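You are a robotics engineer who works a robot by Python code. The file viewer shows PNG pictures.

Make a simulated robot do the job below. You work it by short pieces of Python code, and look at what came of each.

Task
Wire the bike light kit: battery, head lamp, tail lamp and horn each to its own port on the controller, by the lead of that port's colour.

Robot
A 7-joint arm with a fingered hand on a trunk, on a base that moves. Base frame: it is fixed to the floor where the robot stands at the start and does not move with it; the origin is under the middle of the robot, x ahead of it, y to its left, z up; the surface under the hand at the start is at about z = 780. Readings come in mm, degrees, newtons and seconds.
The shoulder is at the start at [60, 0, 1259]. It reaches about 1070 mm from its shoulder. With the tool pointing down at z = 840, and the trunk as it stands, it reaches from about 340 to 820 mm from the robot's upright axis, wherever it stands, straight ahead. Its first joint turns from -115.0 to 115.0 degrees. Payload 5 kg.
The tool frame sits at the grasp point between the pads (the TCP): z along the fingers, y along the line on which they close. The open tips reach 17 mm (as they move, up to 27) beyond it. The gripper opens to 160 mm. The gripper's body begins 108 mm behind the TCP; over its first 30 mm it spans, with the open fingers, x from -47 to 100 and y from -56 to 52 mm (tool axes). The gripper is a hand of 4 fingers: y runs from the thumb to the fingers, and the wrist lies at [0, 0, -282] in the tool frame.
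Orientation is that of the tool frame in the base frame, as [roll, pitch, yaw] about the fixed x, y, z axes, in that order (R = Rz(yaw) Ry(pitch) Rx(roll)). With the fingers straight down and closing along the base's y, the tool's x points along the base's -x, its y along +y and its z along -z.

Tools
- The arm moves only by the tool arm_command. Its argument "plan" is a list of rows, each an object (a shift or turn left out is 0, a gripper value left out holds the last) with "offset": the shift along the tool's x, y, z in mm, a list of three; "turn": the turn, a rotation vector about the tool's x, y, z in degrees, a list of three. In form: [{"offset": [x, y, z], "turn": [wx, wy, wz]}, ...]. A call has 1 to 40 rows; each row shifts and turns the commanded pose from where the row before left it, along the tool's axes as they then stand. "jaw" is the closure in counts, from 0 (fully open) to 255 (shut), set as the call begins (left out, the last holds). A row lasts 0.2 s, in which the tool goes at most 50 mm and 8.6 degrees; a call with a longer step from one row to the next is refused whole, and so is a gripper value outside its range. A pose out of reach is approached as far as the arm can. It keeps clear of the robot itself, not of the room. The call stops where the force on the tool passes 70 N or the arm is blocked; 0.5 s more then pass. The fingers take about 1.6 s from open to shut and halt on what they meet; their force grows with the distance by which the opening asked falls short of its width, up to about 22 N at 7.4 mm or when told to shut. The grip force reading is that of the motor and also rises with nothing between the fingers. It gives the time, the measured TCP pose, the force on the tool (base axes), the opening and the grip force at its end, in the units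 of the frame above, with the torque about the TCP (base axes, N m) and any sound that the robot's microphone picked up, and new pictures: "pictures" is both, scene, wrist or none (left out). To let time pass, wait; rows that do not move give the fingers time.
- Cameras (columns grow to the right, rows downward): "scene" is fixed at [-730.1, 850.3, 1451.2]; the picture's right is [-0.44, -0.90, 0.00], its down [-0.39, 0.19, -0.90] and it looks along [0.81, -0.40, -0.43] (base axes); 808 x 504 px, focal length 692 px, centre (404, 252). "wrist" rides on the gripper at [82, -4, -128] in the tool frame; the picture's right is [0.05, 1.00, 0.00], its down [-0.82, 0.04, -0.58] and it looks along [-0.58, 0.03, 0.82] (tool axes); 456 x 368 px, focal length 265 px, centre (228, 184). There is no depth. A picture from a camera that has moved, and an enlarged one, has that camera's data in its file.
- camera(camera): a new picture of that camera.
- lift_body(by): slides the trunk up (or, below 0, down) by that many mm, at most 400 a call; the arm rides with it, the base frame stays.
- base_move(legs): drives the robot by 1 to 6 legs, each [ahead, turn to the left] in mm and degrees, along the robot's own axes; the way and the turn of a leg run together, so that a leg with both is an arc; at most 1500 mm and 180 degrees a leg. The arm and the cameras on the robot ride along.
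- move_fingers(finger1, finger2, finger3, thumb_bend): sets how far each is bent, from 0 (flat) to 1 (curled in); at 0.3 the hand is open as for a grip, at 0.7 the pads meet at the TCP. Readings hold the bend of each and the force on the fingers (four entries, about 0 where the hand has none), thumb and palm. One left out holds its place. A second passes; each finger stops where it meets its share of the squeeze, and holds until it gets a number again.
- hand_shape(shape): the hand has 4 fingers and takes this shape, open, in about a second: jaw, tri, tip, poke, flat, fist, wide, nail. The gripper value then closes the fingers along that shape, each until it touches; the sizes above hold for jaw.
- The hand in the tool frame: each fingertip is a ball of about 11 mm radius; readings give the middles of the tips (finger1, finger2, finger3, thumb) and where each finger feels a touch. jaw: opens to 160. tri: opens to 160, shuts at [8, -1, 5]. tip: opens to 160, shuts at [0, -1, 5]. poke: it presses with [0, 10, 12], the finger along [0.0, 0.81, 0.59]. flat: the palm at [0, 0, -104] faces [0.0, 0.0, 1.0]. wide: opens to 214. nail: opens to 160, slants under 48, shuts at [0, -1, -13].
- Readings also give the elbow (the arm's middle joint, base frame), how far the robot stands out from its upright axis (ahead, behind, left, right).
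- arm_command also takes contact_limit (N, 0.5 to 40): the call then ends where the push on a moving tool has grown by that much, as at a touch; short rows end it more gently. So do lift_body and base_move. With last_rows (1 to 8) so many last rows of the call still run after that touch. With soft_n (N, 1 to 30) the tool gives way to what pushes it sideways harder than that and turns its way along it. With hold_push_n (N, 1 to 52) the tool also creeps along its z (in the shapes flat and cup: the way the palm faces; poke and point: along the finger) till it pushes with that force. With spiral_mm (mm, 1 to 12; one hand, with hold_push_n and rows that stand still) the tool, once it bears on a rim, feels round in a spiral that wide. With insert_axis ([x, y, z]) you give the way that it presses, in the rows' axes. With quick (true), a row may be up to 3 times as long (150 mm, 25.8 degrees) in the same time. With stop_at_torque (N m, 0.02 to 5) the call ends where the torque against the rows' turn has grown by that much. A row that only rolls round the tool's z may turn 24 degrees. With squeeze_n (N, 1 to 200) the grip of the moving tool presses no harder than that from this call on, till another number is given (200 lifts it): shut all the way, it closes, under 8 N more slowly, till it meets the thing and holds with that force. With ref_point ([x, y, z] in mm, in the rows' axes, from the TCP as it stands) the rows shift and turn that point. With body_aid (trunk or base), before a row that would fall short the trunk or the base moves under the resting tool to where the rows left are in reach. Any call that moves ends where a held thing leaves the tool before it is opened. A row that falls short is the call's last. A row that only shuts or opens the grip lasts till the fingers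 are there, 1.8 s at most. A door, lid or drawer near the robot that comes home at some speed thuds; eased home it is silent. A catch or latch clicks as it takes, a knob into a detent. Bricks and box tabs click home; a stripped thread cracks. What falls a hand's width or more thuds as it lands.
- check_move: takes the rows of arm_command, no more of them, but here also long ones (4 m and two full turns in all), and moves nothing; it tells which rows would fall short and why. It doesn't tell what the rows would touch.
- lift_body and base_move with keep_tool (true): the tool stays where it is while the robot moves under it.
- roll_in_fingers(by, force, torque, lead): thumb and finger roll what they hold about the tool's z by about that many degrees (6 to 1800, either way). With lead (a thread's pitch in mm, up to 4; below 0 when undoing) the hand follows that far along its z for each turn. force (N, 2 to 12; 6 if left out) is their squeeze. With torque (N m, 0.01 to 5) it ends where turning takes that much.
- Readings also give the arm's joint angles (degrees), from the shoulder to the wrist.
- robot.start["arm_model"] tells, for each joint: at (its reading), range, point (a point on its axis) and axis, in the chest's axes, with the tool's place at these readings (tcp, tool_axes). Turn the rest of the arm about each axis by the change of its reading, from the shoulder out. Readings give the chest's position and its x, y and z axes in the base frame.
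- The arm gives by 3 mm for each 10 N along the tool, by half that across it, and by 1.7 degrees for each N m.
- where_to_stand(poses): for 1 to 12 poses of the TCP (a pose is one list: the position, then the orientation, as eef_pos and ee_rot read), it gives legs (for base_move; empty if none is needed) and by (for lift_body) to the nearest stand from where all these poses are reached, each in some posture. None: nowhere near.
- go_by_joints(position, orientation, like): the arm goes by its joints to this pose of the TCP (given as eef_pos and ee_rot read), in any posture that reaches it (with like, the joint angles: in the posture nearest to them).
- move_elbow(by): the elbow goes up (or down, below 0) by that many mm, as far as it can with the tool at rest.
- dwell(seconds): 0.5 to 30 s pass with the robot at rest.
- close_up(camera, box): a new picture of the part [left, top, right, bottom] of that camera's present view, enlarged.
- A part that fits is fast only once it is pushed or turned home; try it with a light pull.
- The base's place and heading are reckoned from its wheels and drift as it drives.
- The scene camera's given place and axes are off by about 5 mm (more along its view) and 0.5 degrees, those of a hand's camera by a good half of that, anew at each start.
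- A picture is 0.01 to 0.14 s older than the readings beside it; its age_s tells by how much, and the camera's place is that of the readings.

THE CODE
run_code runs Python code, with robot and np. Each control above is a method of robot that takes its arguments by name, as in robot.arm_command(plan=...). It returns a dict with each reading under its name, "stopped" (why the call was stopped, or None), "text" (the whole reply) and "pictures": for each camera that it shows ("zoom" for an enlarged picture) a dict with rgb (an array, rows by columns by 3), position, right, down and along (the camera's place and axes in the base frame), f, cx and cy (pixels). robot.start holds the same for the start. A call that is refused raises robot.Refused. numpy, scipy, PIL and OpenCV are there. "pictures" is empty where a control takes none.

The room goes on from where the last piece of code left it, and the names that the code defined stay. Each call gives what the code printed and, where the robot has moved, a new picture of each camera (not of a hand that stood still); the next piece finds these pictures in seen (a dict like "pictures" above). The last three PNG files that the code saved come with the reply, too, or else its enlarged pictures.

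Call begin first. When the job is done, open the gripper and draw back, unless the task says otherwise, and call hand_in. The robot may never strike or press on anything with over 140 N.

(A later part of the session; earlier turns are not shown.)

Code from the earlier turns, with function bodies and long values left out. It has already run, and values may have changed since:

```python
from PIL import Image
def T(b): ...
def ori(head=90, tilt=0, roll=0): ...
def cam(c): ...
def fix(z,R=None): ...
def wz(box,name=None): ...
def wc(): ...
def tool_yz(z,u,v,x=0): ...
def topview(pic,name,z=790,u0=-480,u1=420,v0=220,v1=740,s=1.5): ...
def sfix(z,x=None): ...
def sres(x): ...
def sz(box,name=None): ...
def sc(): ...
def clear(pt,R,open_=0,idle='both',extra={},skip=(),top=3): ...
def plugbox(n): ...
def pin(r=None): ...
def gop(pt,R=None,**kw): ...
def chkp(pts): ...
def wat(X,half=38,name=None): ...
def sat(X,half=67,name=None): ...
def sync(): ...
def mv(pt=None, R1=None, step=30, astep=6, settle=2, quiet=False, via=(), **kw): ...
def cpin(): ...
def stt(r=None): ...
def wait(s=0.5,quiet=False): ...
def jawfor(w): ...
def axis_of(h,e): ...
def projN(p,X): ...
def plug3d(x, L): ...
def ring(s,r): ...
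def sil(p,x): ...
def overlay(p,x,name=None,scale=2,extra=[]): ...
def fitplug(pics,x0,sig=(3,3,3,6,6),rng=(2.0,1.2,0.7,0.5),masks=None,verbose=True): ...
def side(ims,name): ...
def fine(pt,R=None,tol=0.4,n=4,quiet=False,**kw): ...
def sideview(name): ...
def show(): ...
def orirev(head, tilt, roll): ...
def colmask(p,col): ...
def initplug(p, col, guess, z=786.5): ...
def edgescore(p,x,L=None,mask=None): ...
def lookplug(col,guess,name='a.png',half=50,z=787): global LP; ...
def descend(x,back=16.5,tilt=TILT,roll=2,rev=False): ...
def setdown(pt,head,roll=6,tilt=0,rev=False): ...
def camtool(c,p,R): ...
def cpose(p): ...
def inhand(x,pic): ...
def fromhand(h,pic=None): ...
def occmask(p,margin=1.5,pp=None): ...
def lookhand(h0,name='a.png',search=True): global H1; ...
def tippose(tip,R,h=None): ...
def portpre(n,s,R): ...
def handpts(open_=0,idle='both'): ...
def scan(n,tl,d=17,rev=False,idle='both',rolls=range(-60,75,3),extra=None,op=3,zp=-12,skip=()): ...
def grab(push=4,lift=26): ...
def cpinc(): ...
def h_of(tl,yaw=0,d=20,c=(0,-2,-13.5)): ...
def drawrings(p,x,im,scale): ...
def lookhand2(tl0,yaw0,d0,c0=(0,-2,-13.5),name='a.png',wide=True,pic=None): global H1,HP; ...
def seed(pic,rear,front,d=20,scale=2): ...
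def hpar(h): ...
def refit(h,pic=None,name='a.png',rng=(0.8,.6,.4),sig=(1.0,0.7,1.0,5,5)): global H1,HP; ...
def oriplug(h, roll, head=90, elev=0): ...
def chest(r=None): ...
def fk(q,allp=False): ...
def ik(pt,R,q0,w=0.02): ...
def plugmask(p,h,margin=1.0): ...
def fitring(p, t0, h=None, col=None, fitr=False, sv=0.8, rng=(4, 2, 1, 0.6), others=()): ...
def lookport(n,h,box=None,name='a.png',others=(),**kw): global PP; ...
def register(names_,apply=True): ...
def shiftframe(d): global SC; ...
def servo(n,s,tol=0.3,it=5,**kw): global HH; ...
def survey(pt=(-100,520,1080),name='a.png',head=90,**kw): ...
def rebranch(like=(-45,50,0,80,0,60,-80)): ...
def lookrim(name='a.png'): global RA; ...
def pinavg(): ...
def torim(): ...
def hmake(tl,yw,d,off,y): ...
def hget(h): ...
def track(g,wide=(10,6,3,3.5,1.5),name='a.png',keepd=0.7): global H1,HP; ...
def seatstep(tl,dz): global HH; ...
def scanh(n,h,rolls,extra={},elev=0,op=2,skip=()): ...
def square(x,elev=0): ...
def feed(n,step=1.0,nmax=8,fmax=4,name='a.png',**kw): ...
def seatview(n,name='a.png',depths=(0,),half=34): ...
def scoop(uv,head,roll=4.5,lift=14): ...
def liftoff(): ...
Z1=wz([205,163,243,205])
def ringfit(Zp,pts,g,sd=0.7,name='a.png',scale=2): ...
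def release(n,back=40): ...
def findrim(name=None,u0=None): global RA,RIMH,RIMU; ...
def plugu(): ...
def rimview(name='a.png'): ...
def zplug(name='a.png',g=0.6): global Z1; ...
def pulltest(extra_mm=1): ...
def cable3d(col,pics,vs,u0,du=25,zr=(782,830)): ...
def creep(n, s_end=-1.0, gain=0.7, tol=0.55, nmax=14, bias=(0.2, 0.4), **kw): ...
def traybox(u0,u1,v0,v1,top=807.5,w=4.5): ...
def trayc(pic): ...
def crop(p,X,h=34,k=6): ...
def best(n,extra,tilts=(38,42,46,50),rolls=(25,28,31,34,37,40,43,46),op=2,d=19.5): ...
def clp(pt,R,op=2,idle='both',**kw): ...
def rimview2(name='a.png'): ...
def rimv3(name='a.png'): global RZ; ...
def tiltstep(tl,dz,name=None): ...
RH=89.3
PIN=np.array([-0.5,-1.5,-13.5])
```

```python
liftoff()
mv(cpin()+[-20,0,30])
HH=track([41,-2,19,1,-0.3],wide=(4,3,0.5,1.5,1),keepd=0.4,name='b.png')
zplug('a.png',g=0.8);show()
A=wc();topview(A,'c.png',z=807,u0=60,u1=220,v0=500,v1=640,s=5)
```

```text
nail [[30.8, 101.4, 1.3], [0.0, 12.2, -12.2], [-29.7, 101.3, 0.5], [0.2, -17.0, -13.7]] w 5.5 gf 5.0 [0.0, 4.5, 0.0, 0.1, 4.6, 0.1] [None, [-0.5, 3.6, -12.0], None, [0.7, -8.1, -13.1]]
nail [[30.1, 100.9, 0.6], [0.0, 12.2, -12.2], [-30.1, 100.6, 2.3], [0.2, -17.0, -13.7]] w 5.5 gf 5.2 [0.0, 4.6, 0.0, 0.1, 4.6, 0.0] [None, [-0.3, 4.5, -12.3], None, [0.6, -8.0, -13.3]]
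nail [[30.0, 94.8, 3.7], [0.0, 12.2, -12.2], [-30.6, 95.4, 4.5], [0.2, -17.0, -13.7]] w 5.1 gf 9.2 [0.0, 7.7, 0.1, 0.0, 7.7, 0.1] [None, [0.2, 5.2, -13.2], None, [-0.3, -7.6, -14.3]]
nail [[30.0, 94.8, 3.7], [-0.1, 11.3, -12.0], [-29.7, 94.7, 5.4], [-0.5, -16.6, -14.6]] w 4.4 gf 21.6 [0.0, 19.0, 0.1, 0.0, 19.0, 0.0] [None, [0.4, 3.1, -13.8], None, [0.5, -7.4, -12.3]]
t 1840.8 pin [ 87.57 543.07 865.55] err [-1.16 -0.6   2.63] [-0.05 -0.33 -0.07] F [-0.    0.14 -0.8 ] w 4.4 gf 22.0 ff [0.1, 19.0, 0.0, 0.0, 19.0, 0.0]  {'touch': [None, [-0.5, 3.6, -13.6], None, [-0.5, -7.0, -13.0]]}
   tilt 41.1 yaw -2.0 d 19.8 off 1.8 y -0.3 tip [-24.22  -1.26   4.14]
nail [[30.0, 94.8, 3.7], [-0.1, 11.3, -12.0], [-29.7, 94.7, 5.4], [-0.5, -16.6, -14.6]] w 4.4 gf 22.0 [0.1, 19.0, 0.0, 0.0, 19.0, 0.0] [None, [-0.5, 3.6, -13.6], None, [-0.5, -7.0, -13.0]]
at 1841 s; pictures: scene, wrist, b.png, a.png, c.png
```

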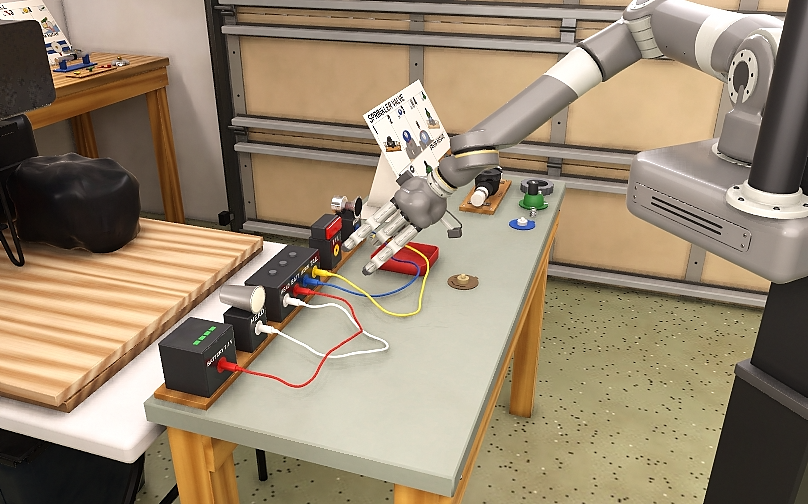

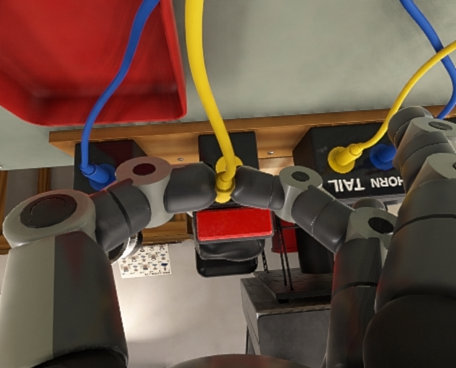

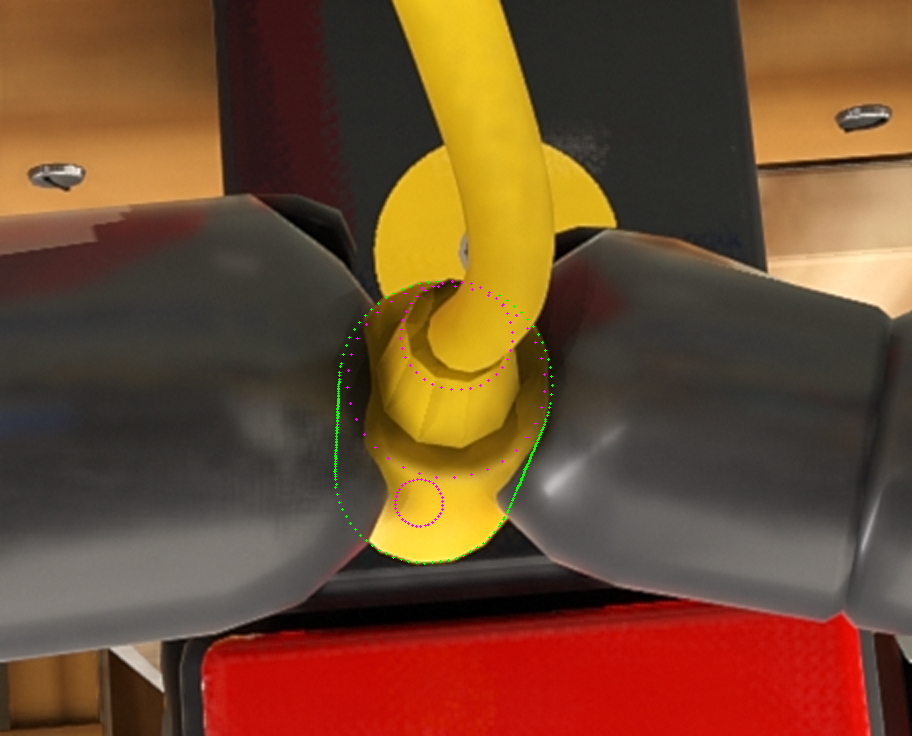

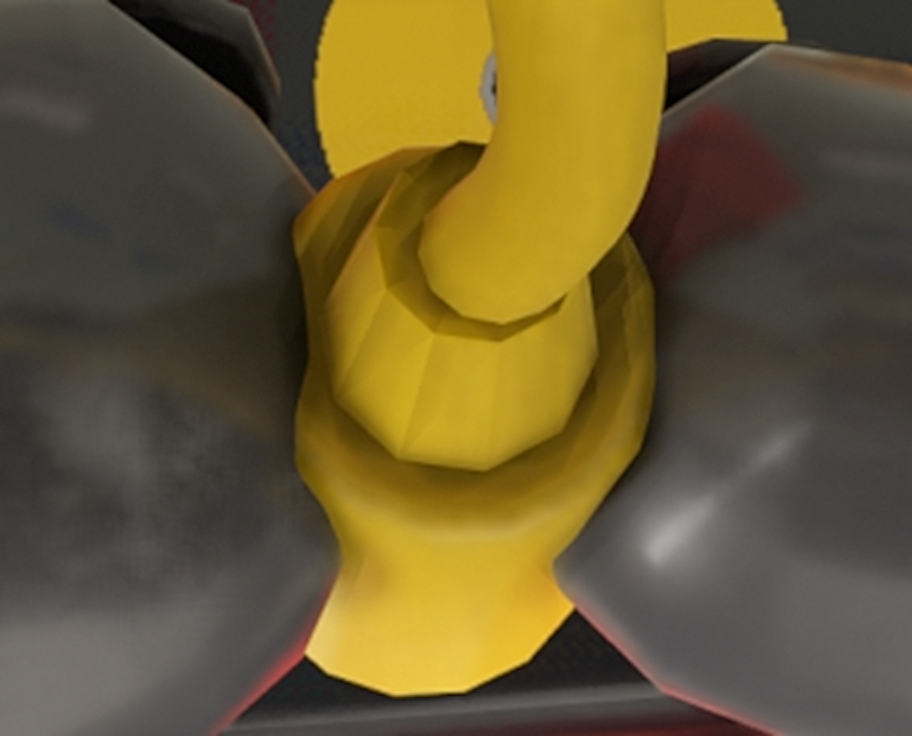

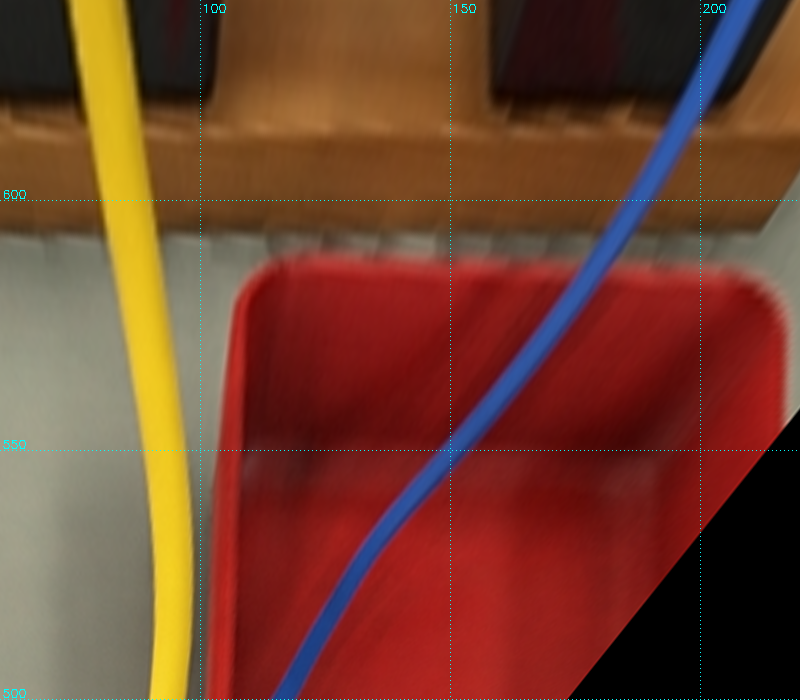

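```python
pts={(-35.8,2.95):[(461,142),(403,172),(378,228),(387,287),(434,331),(498,340),(557,316),(588,275)],
(-26,4.1):[(324,315),(336,398),(400,459),(485,470),(563,430),(597,352)],
(-25,6.1):[(296,222),(335,180),(408,148),(628,235),(653,292),(642,452)],
(-0.6,6.1):[(307,653),(333,675),(396,695),(463,692),(526,661),(574,607)]}
H2=ringfit(Z1,pts,hget(HH),sd=0.6,name='c.png')
tb=traybox(102,211,452,582)
EX={**tb,'pb':plugbox('db'),'pcy':plugbox('cy'),'pcb':plugbox('cb')}
scanh('dy',H2,[28,30,32,34,36],extra=EX,skip=('tray',))
HH=H2;RI=oriplug(HH,32)
for s_,dz in [(60,30),(45,20),(45,16),(30,16),(22,14),(22,10),(15,10),(15,6),(8,6),(8,2),(8,0),(4,0),(0,0),(-9.5,0),(-12,0)]:
    print(s_,dz,clp(portpre('dy',s_,RI)+[0,0,dz],RI,extra=EX,skip=('tray',),top=4))
```

```text
tilt 40.5 yaw -2.1 d 20.6 off 1.4 y -0.0 tip [-24.81  -1.15   4.67] res [-0.09 -0.04 -0.08 -0.02 -0.09 -0.18 -0.09  0.05 -0.04  0.08  0.11  0.04  0.01 -0.13 -0.06  0.07  0.06 -0.07 -0.16  0.19 -0.13  0.   -0.01  0.01
 -0.02  0.02]
28 [(-3.1, 'pcy', 'f1'), (-2.3, 'ctl', 'f3'), (6.3, 'tb', 'th'), (7.4, 'tail', 'th')]
30 [(0.3, 'pcy', 'f1'), (0.5, 'ctl', 'f3'), (4.1, 'tb', 'th'), (7.4, 'tail', 'th')]
32 [(2.1, 'tb', 'th'), (3.4, 'ctl', 'f3'), (3.8, 'pcy', 'f1'), (7.1, 'tail', 'f3')]
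34 [(0.3, 'tb', 'th'), (6.1, 'ctl', 'f3'), (6.2, 'tail', 'f3'), (7.3, 'pcy', 'f1')]
36 [(-1.3, 'tb', 'th'), (5.0, 'tail', 'f3'), (7.1, 'board', 'th'), (7.4, 'tail', 'th')]
60 30 [(22.1, 'tl', 'th'), (32.1, 'tb', 'th'), (47.1, 'table', 'th'), (51.6, 'tr', 'th')]
45 20 [(13.0, 'tl', 'th'), (14.8, 'tb', 'th'), (37.1, 'table', 'th'), (45.0, 'ctl', 'f3')]
45 16 [(9.3, 'tl', 'th'), (11.6, 'tb', 'th'), (33.1, 'table', 'th'), (42.7, 'ctl', 'f3')]
30 16 [(5.7, 'tb', 'th'), (9.3, 'tl', 'th'), (31.2, 'ctl', 'f3'), (32.1, 'pcy', 'f1')]
22 14 [(3.8, 'tb', 'th'), (7.7, 'tl', 'th'), (24.4, 'ctl', 'f3'), (25.3, 'pcy', 'f1')]
22 10 [(-0.2, 'tb', 'th'), (4.2, 'tl', 'th'), (21.3, 'ctl', 'f3'), (22.3, 'pcy', 'f1')]
15 10 [(2.0, 'tb', 'th'), (6.6, 'tl', 'th'), (17.2, 'ctl', 'f3'), (18.1, 'pcy', 'f1')]
15 6 [(-1.7, 'tb', 'th'), (3.8, 'tl', 'th'), (13.9, 'ctl', 'f3'), (14.7, 'pcy', 'f1')]
8 6 [(0.5, 'tb', 'th'), (8.7, 'tl', 'th'), (10.6, 'ctl', 'f3'), (11.4, 'pcy', 'f1')]
8 2 [(-3.1, 'tb', 'th'), (6.9, 'ctl', 'f3'), (6.9, 'tl', 'th'), (7.7, 'pcy', 'f1')]
8 0 [(-5.0, 'tb', 'th'), (5.1, 'ctl', 'f3'), (5.9, 'pcy', 'f1'), (6.2, 'tl', 'th')]
4 0 [(-3.7, 'tb', 'th'), (3.7, 'ctl', 'f3'), (4.4, 'pcy', 'f1'), (9.9, 'tl', 'th')]
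0 0 [(-2.4, 'tb', 'th'), (3.4, 'ctl', 'f3'), (3.8, 'pcy', 'f1'), (13.7, 'tl', 'th')]
-9.5 0 [(2.1, 'tb', 'th'), (3.4, 'ctl', 'f3'), (3.8, 'pcy', 'f1'), (7.1, 'tail', 'f3')]
-12 0 [(3.4, 'ctl', 'f3'), (3.8, 'pcy', 'f1'), (3.9, 'tb', 'th'), (4.9, 'tail', 'th')]
at 1841 s; pictures: c.png
```

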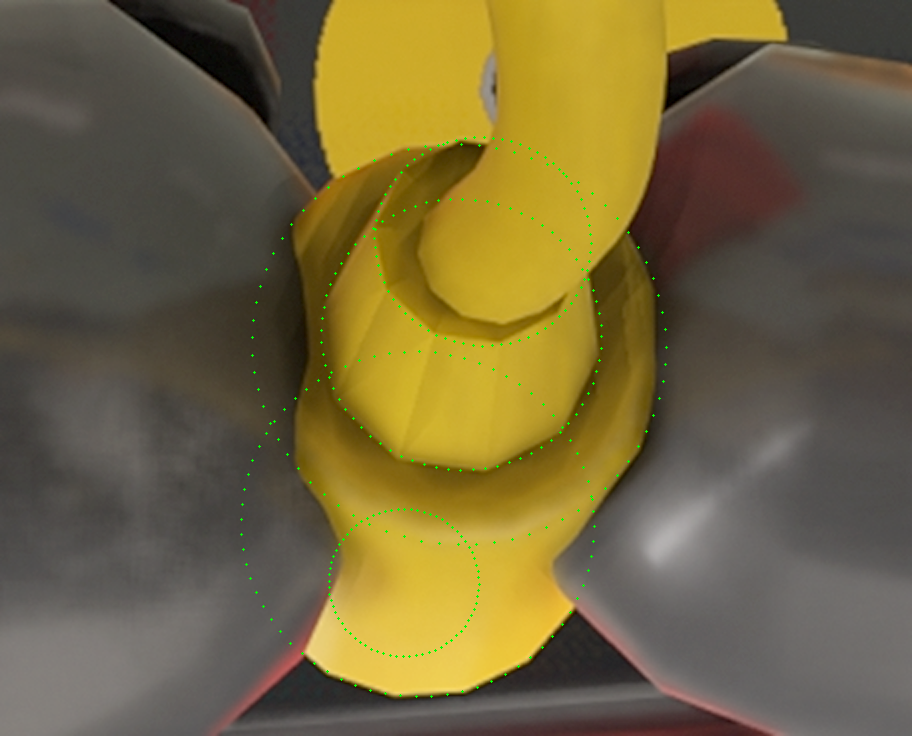

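```python
tb=traybox(102,211,452,581,top=807.2)
EX={**tb,'pb':plugbox('db'),'pcy':plugbox('cy'),'pcb':plugbox('cb')}
out=[]
for el in (0,-2,-3,-4):
  for hd in (90,92,93):
    for rl in (29,30,31,32):
        R=oriplug(HH,rl,head=hd,elev=el)
        cs=[clp(portpre('dy',s_,R)+[0,0,dz],R,extra=EX,skip=('tray',),top=1)[0] for s_,dz in [(3,0.5),(0,0),(-4,0),(-11,0)]]
        out.append((min(cs)[0],el,hd,rl,cs))
out.sort(reverse=True)
for o in out[:14]:print(o)
print([o for o in out if o[1]==0 and o[2]==90])
```

```text
(2.0, -4, 93, 32, [(2.0, 'tb', 'th'), (2.9, 'tb', 'th'), (3.3, 'ctl', 'f3'), (3.3, 'ctl', 'f3')])
(1.9, -3, 93, 31, [(2.4, 'tb', 'th'), (2.0, 'ctl', 'f3'), (1.9, 'ctl', 'f3'), (1.9, 'ctl', 'f3')])
(1.9, -3, 92, 31, [(1.9, 'tb', 'th'), (1.9, 'ctl', 'f3'), (1.9, 'ctl', 'f3'), (1.9, 'ctl', 'f3')])
(1.9, -4, 93, 31, [(2.7, 'ctl', 'f3'), (1.9, 'ctl', 'f3'), (1.9, 'ctl', 'f3'), (1.9, 'ctl', 'f3')])
(1.9, -4, 92, 31, [(2.5, 'ctl', 'f3'), (1.9, 'ctl', 'f3'), (1.9, 'ctl', 'f3'), (1.9, 'ctl', 'f3')])
(1.7, -2, 93, 31, [(1.7, 'tb', 'th'), (2.1, 'ctl', 'f3'), (2.0, 'ctl', 'f3'), (2.0, 'ctl', 'f3')])
(1.6, -4, 92, 32, [(1.6, 'tb', 'th'), (2.4, 'tb', 'th'), (3.3, 'ctl', 'f3'), (3.3, 'ctl', 'f3')])
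(1.6, -4, 90, 31, [(1.6, 'tb', 'th'), (1.9, 'ctl', 'f3'), (1.9, 'ctl', 'f3'), (1.9, 'ctl', 'f3')])
(1.3, -3, 93, 32, [(1.3, 'tb', 'th'), (2.0, 'tb', 'th'), (3.3, 'ctl', 'f3'), (3.3, 'ctl', 'f3')])
(1.1, -2, 92, 31, [(1.1, 'tb', 'th'), (2.0, 'ctl', 'f3'), (2.0, 'ctl', 'f3'), (2.0, 'ctl', 'f3')])
(0.9, -3, 90, 31, [(0.9, 'tb', 'th'), (1.7, 'tb', 'th'), (1.9, 'ctl', 'f3'), (1.9, 'ctl', 'f3')])
(0.8, -3, 92, 32, [(0.8, 'tb', 'th'), (1.6, 'tb', 'th'), (3.2, 'tb', 'th'), (3.3, 'ctl', 'f3')])
(0.6, -4, 90, 32, [(0.6, 'tb', 'th'), (1.3, 'tb', 'th'), (2.9, 'tb', 'th'), (3.2, 'tail', 'f3')])
(0.5, 0, 93, 30, [(1.3, 'tb', 'th'), (1.1, 'ctl', 'f3'), (0.5, 'ctl', 'f3'), (0.5, 'ctl', 'f3')])
[(-0.1, 0, 90, 30, [(-0.1, 'tb', 'th'), (0.4, 'pcy', 'f1'), (0.3, 'pcy', 'f1'), (0.3, 'pcy', 'f1')]), (-1.2, 0, 90, 31, [(-1.2, 'tb', 'th'), (-0.5, 'tb', 'th'), (0.8, 'tb', 'th'), (2.0, 'ctl', 'f3')]), (-1.4, 0, 90, 29, [(-0.4, 'pcy', 'f1'), (-1.4, 'pcy', 'f1'), (-1.4, 'pcy', 'f1'), (-1.4, 'pcy', 'f1')]), (-2.4, 0, 90, 32, [(-2.4, 'tb', 'th'), (-1.8, 'tb', 'th'), (-0.3, 'tb', 'th'), (3.4, 'ctl', 'f3')])]
at 1841 s; pictures: none, as the robot has not moved
```

```python
for tl,rl,pt in [(15,25,[100,602,813]),(15,22,[105,603,811]),(20,22,[105,604,811]),(12,20,[108,602,810]),(15,18,[110,602,809])]:
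    R=ori(90,tl,rl);tcp=np.array(pt)-T(R@PIN)
    print(tl,rl,pt,'knuckle',tcp+T(R@np.array([0,-45,-21])),'mid',tcp+T(R@np.array([0,-69,-56.5])),'tip',tcp+T(R@(HH[0]+9.5*HH[1])),'relief',tcp+T(R@(HH[0]-36.5*HH[1])),'f1',tcp+T(R@np.array([30,95,4.5])),'f3',tcp+T(R@np.array([-30,95,4.5])))
    print('   ',clp(pt,R,0,'sq',extra=EX,skip=('tray',),top=7))
    print('   -18',clp(np.array(pt)+[0,-18,0],R,0,'sq',extra=EX,skip=('tray',),top=6))
```

```text
15 25 [100, 602, 813] knuckle [142.43 599.58 801.06] mid [178.67 590.39 822.  ] tip [ 94.92 630.19 802.94] relief [101.74 588.69 821.59] f1 [  1.86 577.2  830.87] f3 [  8.42 635.15 844.94]
    [(-2.9, 'pb', 'th'), (-2.4, 'ctl', 'f3'), (0.6, 'tb', 'th'), (2.4, 'tail', 'f3'), (8.6, 'table', 'th'), (9.8, 'tl', 'th'), (16.6, 'pcy', 'f1')]
   -18 [(-14.5, 'tb', 'th'), (-3.9, 'tl', 'th'), (8.3, 'tb', 'f2'), (8.3, 'tl', 'f2'), (8.6, 'table', 'th'), (10.2, 'pb', 'th')]
15 22 [105, 603, 811] knuckle [148.   600.58 801.3 ] mid [183.1  591.39 824.1 ] tip [100.45 631.19 800.69] relief [106.29 589.69 819.67] f1 [  6.06 578.2  823.71] f3 [ 11.87 636.15 838.11]
    [(-7.7, 'pb', 'th'), (0.3, 'ctl', 'f3'), (0.8, 'tail', 'f3'), (2.0, 'tb', 'th'), (8.8, 'table', 'th'), (13.0, 'tl', 'th'), (14.7, 'tb', 'f2')]
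   -18 [(-13.5, 'tb', 'th'), (1.4, 'tl', 'th'), (3.1, 'tb', 'f2'), (3.1, 'tl', 'f2'), (7.4, 'pb', 'th'), (8.8, 'table', 'th')]
20 22 [105, 604, 811] knuckle [147.91 600.97 801.08] mid [182.66 588.82 823.02] tip [101.39 633.06 803.01] relief [105.84 590.   818.56] f1 [  5.28 581.5  821.79] f3 [ 12.97 637.88 840.82]
    [(-5.6, 'pb', 'th'), (0.5, 'tb', 'th'), (1.0, 'ctl', 'f3'), (1.7, 'tail', 'f3'), (8.5, 'table', 'th'), (13.9, 'tl', 'th'), (15.6, 'tb', 'f2')]
   -18 [(-13.6, 'tb', 'th'), (1.7, 'tl', 'th'), (3.5, 'tb', 'f2'), (3.5, 'tl', 'f2'), (8.5, 'table', 'th'), (10.1, 'pb', 'th')]
12 20 [108, 602, 810] knuckle [151.35 599.95 801.92] mid [185.78 592.57 826.34] tip [103.32 629.56 798.17] relief [109.22 589.16 819.35] f1 [  9.13 575.91 820.5 ] f3 [ 13.4  634.6  832.22]
    [(-10.8, 'pb', 'th'), (0.3, 'tail', 'f3'), (2.3, 'ctl', 'f3'), (2.8, 'tb', 'th'), (9.3, 'table', 'th'), (12.2, 'tb', 'f2'), (12.2, 'tl', 'f2')]
   -18 [(-13.9, 'tb', 'th'), (-0.2, 'tb', 'f2'), (-0.2, 'tl', 'f2'), (4.4, 'tl', 'th'), (5.6, 'pb', 'th'), (9.3, 'table', 'th')]
15 18 [110, 602, 809] knuckle [153.57 599.58 802.32] mid [186.99 590.39 827.52] tip [106.18 630.19 798.4 ] relief [110.68 588.69 817.74] f1 [ 10.41 577.2  814.78] f3 [ 15.21 635.15 829.55]
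    [(-10.0, 'pb', 'th'), (1.3, 'tail', 'f3'), (2.1, 'tb', 'th'), (3.8, 'ctl', 'f3'), (9.6, 'table', 'th'), (11.3, 'tb', 'f2'), (11.3, 'tl', 'f2')]
   -18 [(-13.7, 'tb', 'th'), (-2.5, 'tb', 'f2'), (-2.5, 'tl', 'f2'), (6.5, 'tl', 'th'), (7.6, 'pb', 'th'), (9.6, 'table', 'th')]
at 1841 s; pictures: none, as the robot has not moved
```

```python
RI=oriplug(HH,31,head=91.5,elev=-2.5)
for s_,dz in [(45,24),(22,17),(12,12),(6,7),(3,0.5),(-11,0)]:
    print(s_,dz,clp(portpre('dy',s_,RI)+[0,0,dz],RI,extra=EX,skip=('tray',),top=4))
r=chkp([(portpre('dy',60,RI)+[0,0,32],RI),(portpre('dy',22,RI)+[0,0,17],RI),(portpre('dy',-13,RI),RI)])
if 'every row' in r['text']:
    mv(portpre('dy',60,RI)+[0,0,32],RI,step=8,astep=4,quiet=True)
    mv(portpre('dy',22,RI)+[0,0,18],RI,step=5,contact_limit=2.5);show()
    KW={}
    e,t,x=lookport('dy',HH,sv=2.5,name='c.png',**KW)
    zplug('a.png',g=0.8)
    z=sat([70,600,830],70);Image.fromarray(z['rgb']).save('b.png')
```

```text
45 24 [(19.4, 'tl', 'th'), (19.7, 'tb', 'th'), (43.3, 'table', 'th'), (46.5, 'ctl', 'f3')]
22 17 [(9.4, 'tb', 'th'), (13.2, 'tl', 'th'), (25.6, 'ctl', 'f3'), (29.0, 'pcy', 'f1')]
12 12 [(8.1, 'tb', 'th'), (12.5, 'tl', 'th'), (16.3, 'ctl', 'f3'), (19.5, 'pcy', 'f1')]
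6 7 [(6.0, 'tb', 'th'), (9.6, 'ctl', 'f3'), (12.5, 'pcy', 'f1'), (13.3, 'tl', 'th')]
3 0.5 [(1.3, 'tb', 'th'), (2.6, 'ctl', 'f3'), (5.4, 'pcy', 'f1'), (13.0, 'tl', 'th')]
-11 0 [(1.9, 'ctl', 'f3'), (4.1, 'pcy', 'f1'), (5.0, 'tail', 'f3'), (5.9, 'tail', 'th')]
4 every row is in reach

t 1845.0 pin [ 80.41 587.85 849.95] err [-0.18  0.02  1.62] [ 0.21 -0.65  0.22] F [ 0.35 -0.07  0.3 ] w 4.4 gf 22.3 ff [0.0, 18.9, 0.0, 0.0, 19.1, 0.1]  {'touch': [None, [-0.2, 3.3, -12.2], None, [-0.3, -7.9, -14.0]]}
nail [[30.0, 94.8, 3.7], [-0.1, 11.3, -12.0], [-29.7, 94.7, 5.4], [-0.5, -16.6, -14.6]] w 4.4 gf 22.3 [0.0, 18.9, 0.0, 0.0, 19.1, 0.1] [None, [-0.2, 3.3, -12.2], None, [-0.3, -7.9, -14.0]]
ring [ 77.65 640.01 831.49  12.69] n 15 tip [ 77.98 618.59 850.77] head 91.7 elev -2.4 ring-tip [ -0.33  21.42 -19.28]
at 1845 s; pictures: scene, wrist, c.png, a.png, b.png
```

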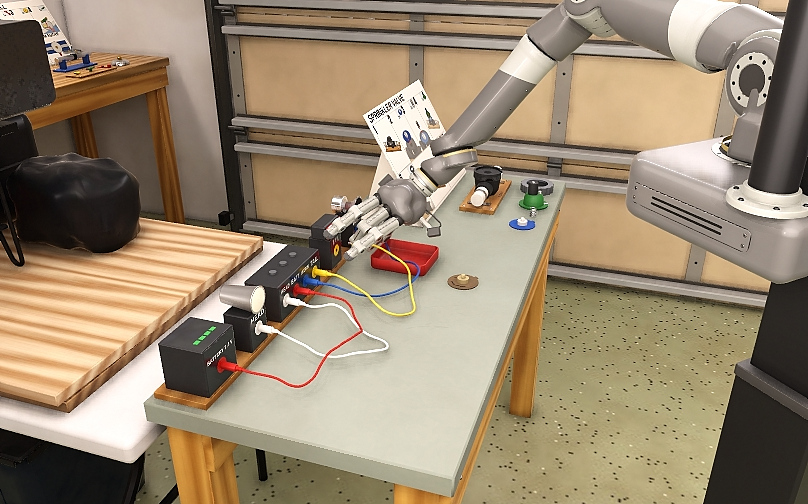

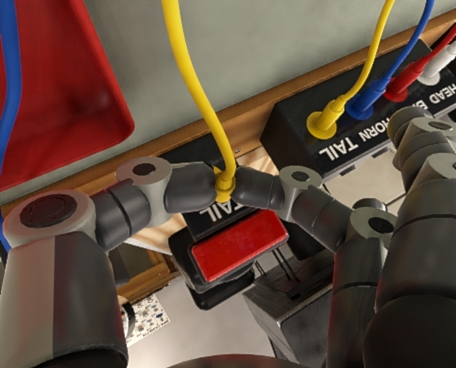

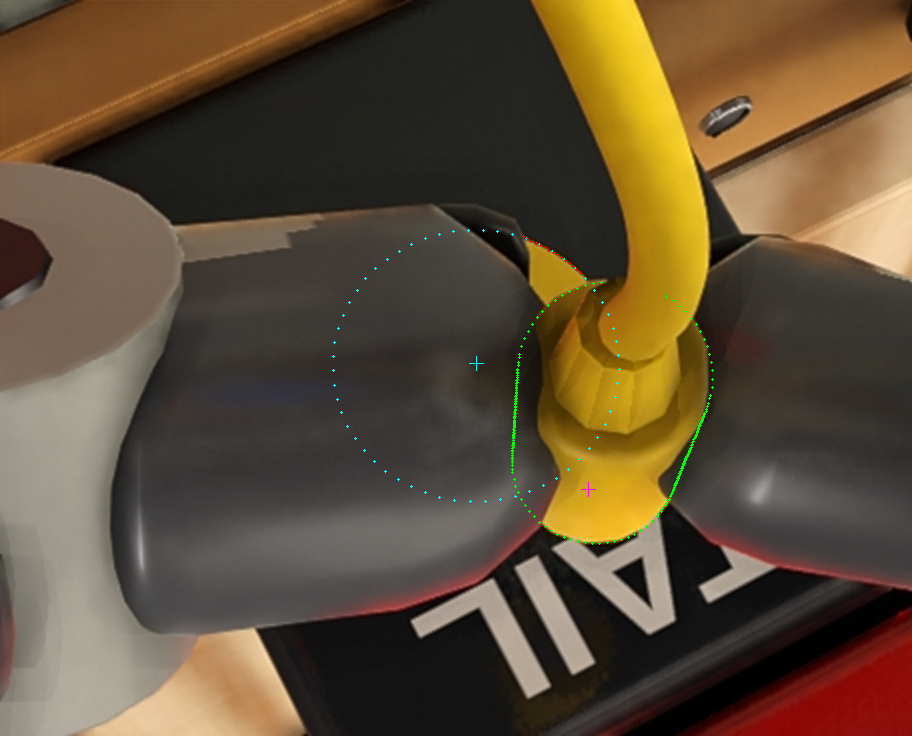

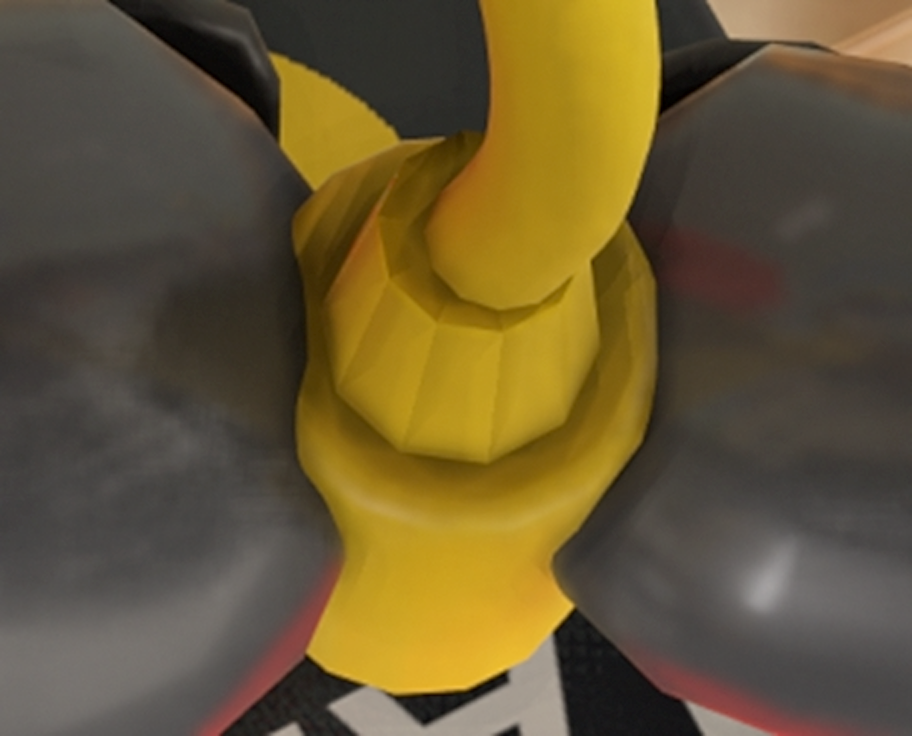

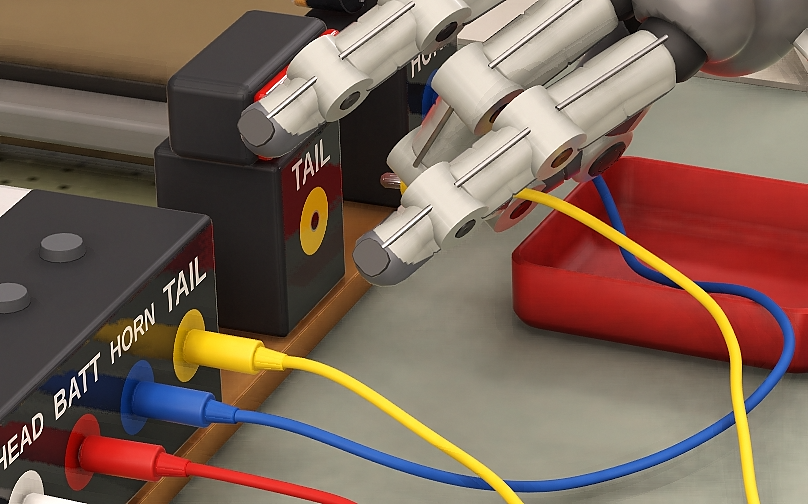

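```python
pts={(-35.8,2.95):[(464,131),(406,161),(381,217),(390,277),(437,321),(501,330),(560,305),(590,262)],
(-26,4.1):[(326,305),(338,390),(402,451),(487,463),(565,423),(599,345)],
(-25,6.1):[(296,214),(335,172),(405,141),(628,222),(655,285),(643,445)],
(-0.6,6.1):[(309,655),(335,674),(397,694),(463,691),(526,659),(573,606)]}
HH=ringfit(Z1,pts,hget(HH),sd=0.4,name=None)
mv(cpin()+[-0.3,13,-11],step=2,contact_limit=2)
e,t,x=lookport('dy',HH,sv=2.5,name='a.png',**KW)
z=sat([70,610,830],55);Image.fromarray(z['rgb']).save('b.png')
```

```text
tilt 40.1 yaw -2.3 d 20.5 off 1.2 y -0.0 tip [-24.77  -1.19   4.58] res [-0.08 -0.05 -0.1  -0.01 -0.06 -0.14 -0.08  0.01 -0.05  0.07  0.11  0.08  0.04 -0.11 -0.01  0.12  0.09  0.01 -0.14  0.18 -0.09 -0.02  0.    0.04
 -0.02  0.01]
t 1847.5 pin [ 80.74 600.79 837.65] err [ 0.47 -0.04  0.32] [ 0.21 -0.65  0.12] F [0.92 0.08 0.5 ] w 4.4 gf 22.3 ff [0.0, 19.0, 0.0, 0.1, 19.2, 0.0]  {'touch': [None, [-0.5, 3.7, -13.0], None, [-0.1, -6.5, -14.9]]}
ring [ 77.76 642.38 831.93  12.69] n 43 tip [ 79.49 632.34 840.15] head 91.3 elev -2.0 ring-tip [-1.73 10.04 -8.22]
at 1847 s; pictures: scene, wrist, a.png, b.png
```

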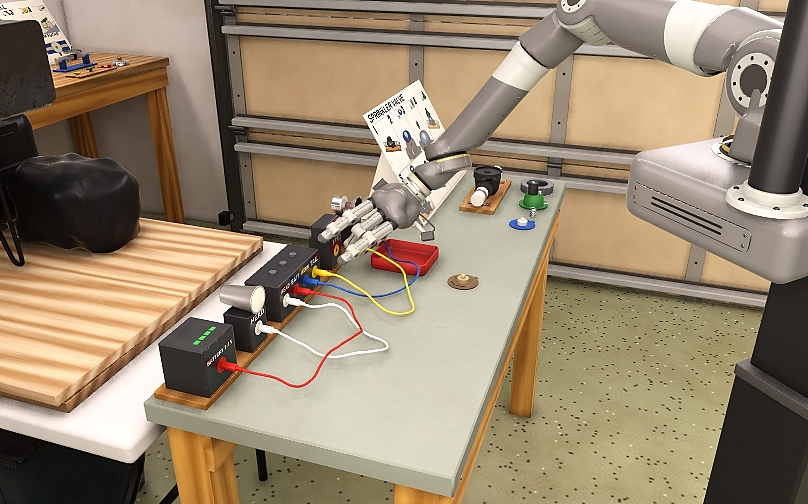

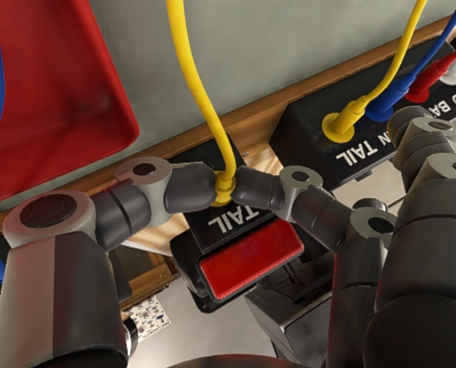

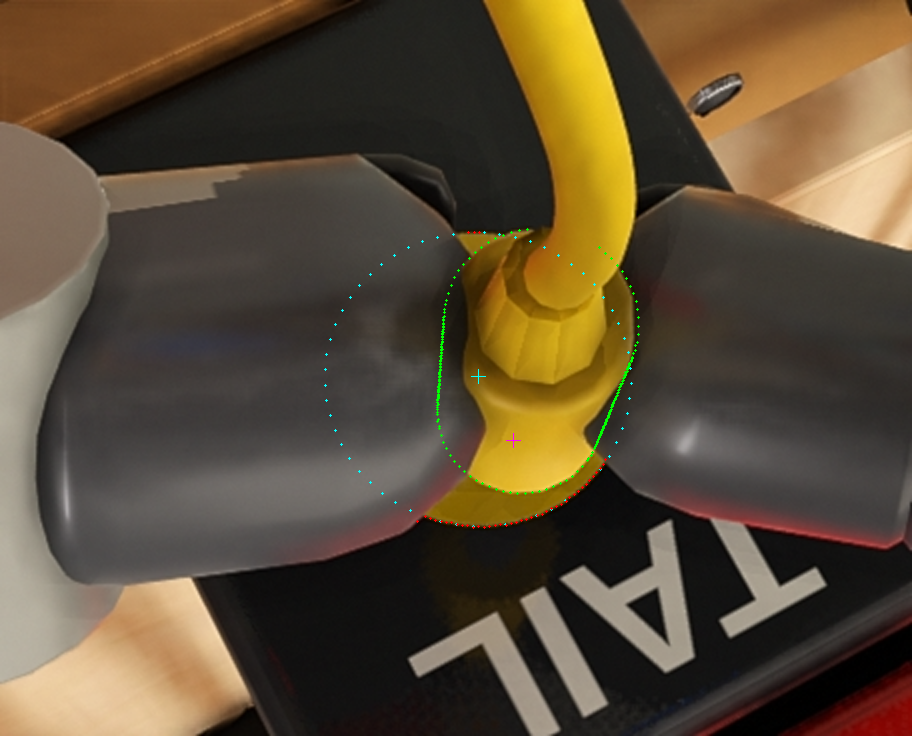

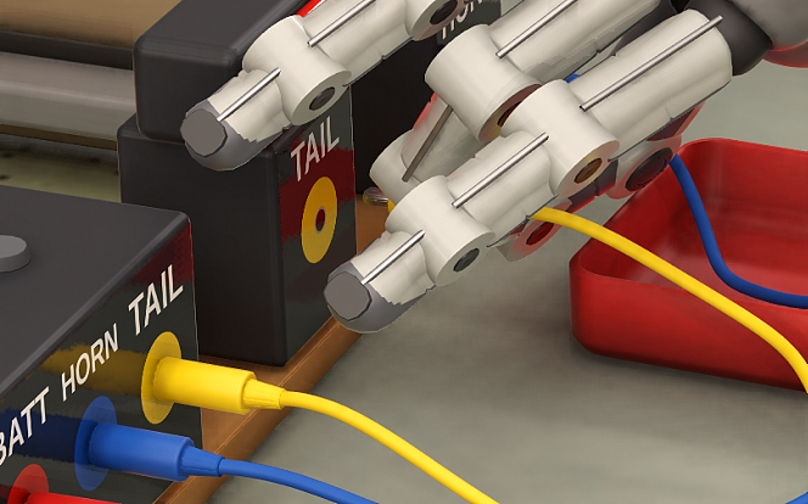

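```python
mv(cpin()+[-1.4,7,-7.2],step=1,contact_limit=2,settle=3);show()
e,t,x=lookport('dy',HH,sv=2.5,name='a.png',**KW)
z=sat([70,610,830],55);Image.fromarray(z['rgb']).save('b.png')
```

```text
t 1850.4 pin [ 79.89 607.64 830.25] err [ 1.01 -0.19  0.12] [ 0.21 -0.65  0.12] F [-0.21 -0.07  0.2 ] w 4.4 gf 21.5 ff [0.0, 19.0, 0.0, 0.1, 19.1, 0.0]  {'touch': [None, [-0.8, 3.8, -13.2], None, [-1.0, -6.9, -14.0]]}
nail [[30.0, 94.8, 3.7], [-0.1, 11.3, -12.0], [-29.7, 94.7, 5.4], [-0.5, -16.6, -14.6]] w 4.4 gf 21.5 [0.0, 19.0, 0.0, 0.1, 19.1, 0.0] [None, [-0.8, 3.8, -13.2], None, [-1.0, -6.9, -14.0]]
ring [ 78.13 640.76 831.62  12.69] n 60 tip [ 78.87 637.9  832.22] head 91.3 elev -2.1 ring-tip [-0.74  2.86 -0.61]
at 1850 s; pictures: scene, wrist, a.png, b.png
```

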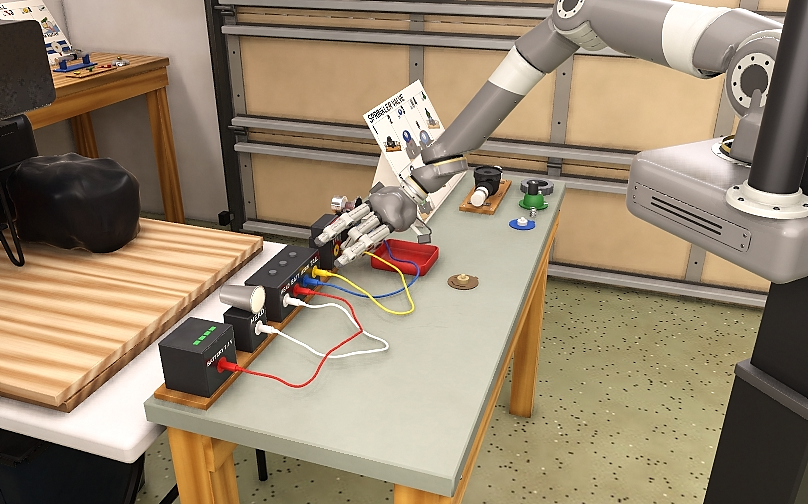

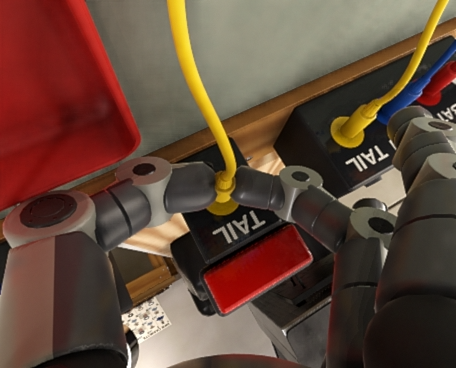

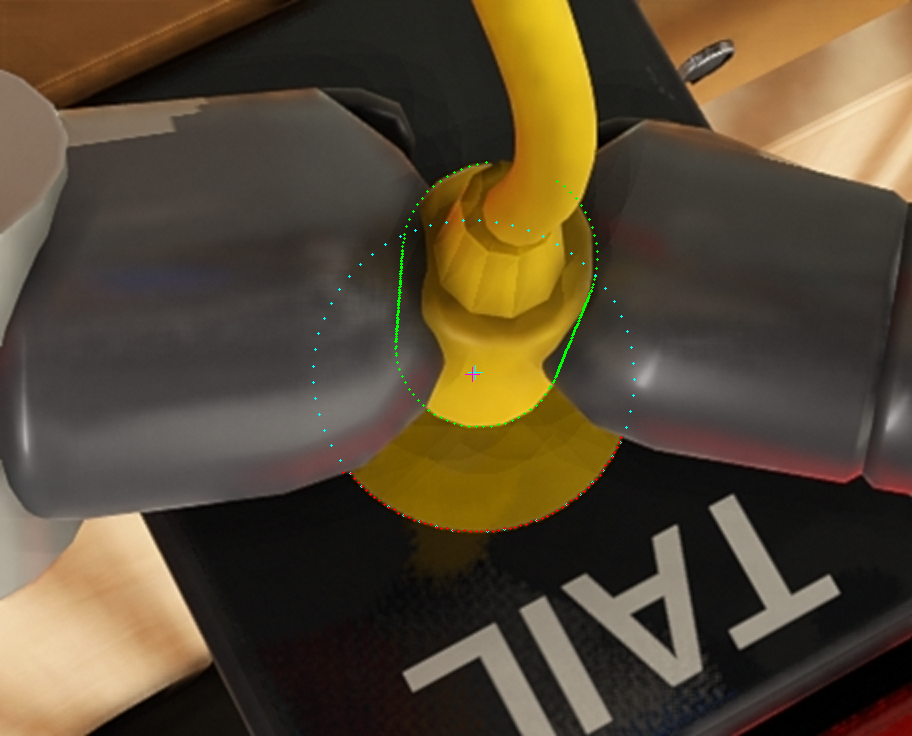

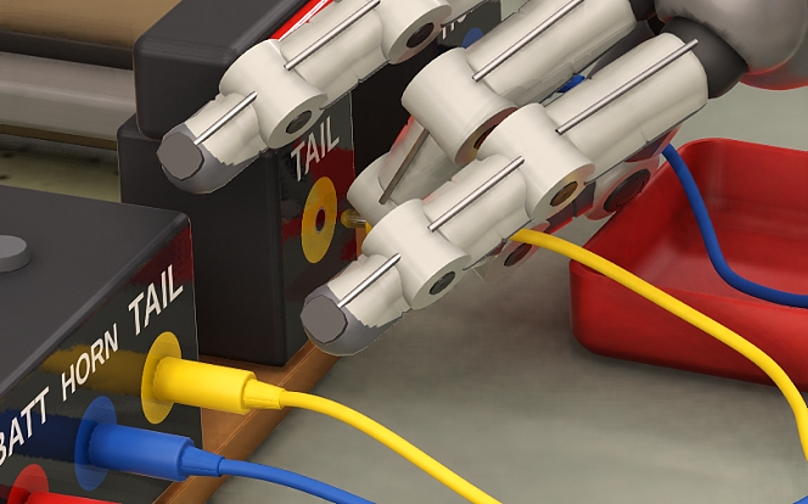

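```python
creep('dy',**KW)
feed('dy',step=1.0,nmax=7,fmax=4.5,**KW)
z=seatview('dy',name='b.png',depths=(0,5),half=24)
z=sat([40,620,850],55);Image.fromarray(z['rgb']).save('c.png')
```

```text
ring [ 78.11 640.92 831.6   12.69] n 59 tip [ 78.87 637.9  832.22] head 91.3 elev -2.1 ring-tip [-0.77  3.02 -0.62]
ring [ 77.53 641.37 831.21  12.69] n 61 tip [ 77.54 639.32 831.26] head 91.3 elev -2.1 ring-tip [-0.01  2.05 -0.05]
ring [ 77.5  642.04 831.46  12.69] n 63 tip [ 77.1  641.42 831.2 ] head 91.3 elev -2.1 ring-tip [0.41 0.61 0.26]
ring [ 77.82 641.23 831.75  12.69] n 65 tip [ 78.1  641.01 830.18] head 91.1 elev -2.1 ring-tip [-0.28  0.21  1.58]
ring [ 78.38 641.76 831.92  12.69] n 65 tip [ 77.64 641.4  831.09] head 91.2 elev -2.1 ring-tip [0.74 0.37 0.83]
ring [ 77.85 641.85 831.33  12.69] n 60 tip [ 78.01 642.38 831.25] head 91.3 elev -2.0 ring-tip [-0.16 -0.54  0.08]
ring [ 79.43 641.29 830.12  12.69] n 57 tip [ 79.2  643.3  830.55] head 91.2 elev -2.1 ring-tip [ 0.22 -2.   -0.43]
ring [ 79.46 641.26 830.17  12.69] n 57 tip [ 79.21 643.3  830.55] head 91.2 elev -2.1 ring-tip [ 0.25 -2.03 -0.37]
ring [ 78.6  641.13 830.42  12.69] n 60 tip [ 78.41 643.63 829.88] head 91.3 elev -2.0 ring-tip [ 0.19 -2.49  0.54]
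ring [ 78.71 641.32 831.62  12.69] n 58 tip [ 79.51 644.43 830.82] head 91.3 elev -1.9 ring-tip [-0.8  -3.1   0.79]
   F [ 0.16 -0.11 -0.21] ff [0.1, 19.0, 0.1, 0.1, 19.2, 0.0] w 4.4 [None, [0.0, 4.2, -12.5], None, [0.1, -7.0, -14.4]] []
ring [ 78.86 642.25 831.19  12.69] n 60 tip [ 78.41 646.63 830.07] head 91.3 elev -2.1 ring-tip [ 0.46 -4.38  1.13]
   F [-0.82 -0.24  0.33] ff [0.1, 19.9, 0.0, 0.0, 18.8, 0.0] w 4.4 [None, [0.1, 5.8, -13.5], None, [0.1, -6.8, -13.6]] []
ring [ 78.91 642.22 831.2   12.69] n 60 tip [ 78.46 646.56 830.07] head 91.3 elev -2.1 ring-tip [ 0.44 -4.34  1.14]
   F [-1.07 -0.22  0.83] ff [0.1, 19.9, 0.0, 0.0, 18.8, 0.0] w 4.4 [None, [-0.1, 5.3, -13.2], None, [-0.5, -7.1, -13.7]] []
ring [ 78.68 641.42 830.94  12.69] n 58 tip [ 78.5  646.38 829.94] head 91.3 elev -1.9 ring-tip [ 0.18 -4.96  1.01]
   F [-1.35 -2.1   0.89] ff [0.0, 21.0, 0.0, 0.1, 19.1, 0.0] w 4.4 [None, [-0.2, 5.5, -11.9], None, [-0.1, -7.1, -14.2]] []
ring [ 78.35 641.46 832.24  12.69] n 58 tip [ 78.05 647.15 831.57] head 91.3 elev -2.0 ring-tip [ 0.3  -5.69  0.67]
   F [-0.56 -2.26 -0.81] ff [0.0, 21.2, 0.1, 0.0, 20.7, 0.0] w 4.0 [None, [-1.9, 5.1, -12.6], None, [-0.5, -7.3, -14.3]] []
ring [ 78.39 641.26 831.52  12.69] n 55 tip [ 78.2  648.72 830.86] head 91.2 elev -2.0 ring-tip [ 0.19 -7.46  0.66]
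   F [-1.91 -3.85  0.06] ff [0.0, 21.9, 0.0, 0.1, 20.3, 0.0] w 4.0 [None, [-1.1, 6.0, -11.6], None, [0.4, -6.8, -14.7]] []
ring [ 78.35 641.42 831.5   12.69] n 55 tip [ 78.2  648.71 830.87] head 91.2 elev -2.0 ring-tip [ 0.15 -7.29  0.63]
   F [-1.62 -3.99  0.12] ff [0.0, 22.0, 0.0, 0.1, 20.2, 0.0] w 4.0 [None, [-1.0, 4.9, -12.1], None, [-0.5, -7.1, -13.6]] []
at 1867 s; pictures: scene, wrist, a.png, b.png, c.png
```

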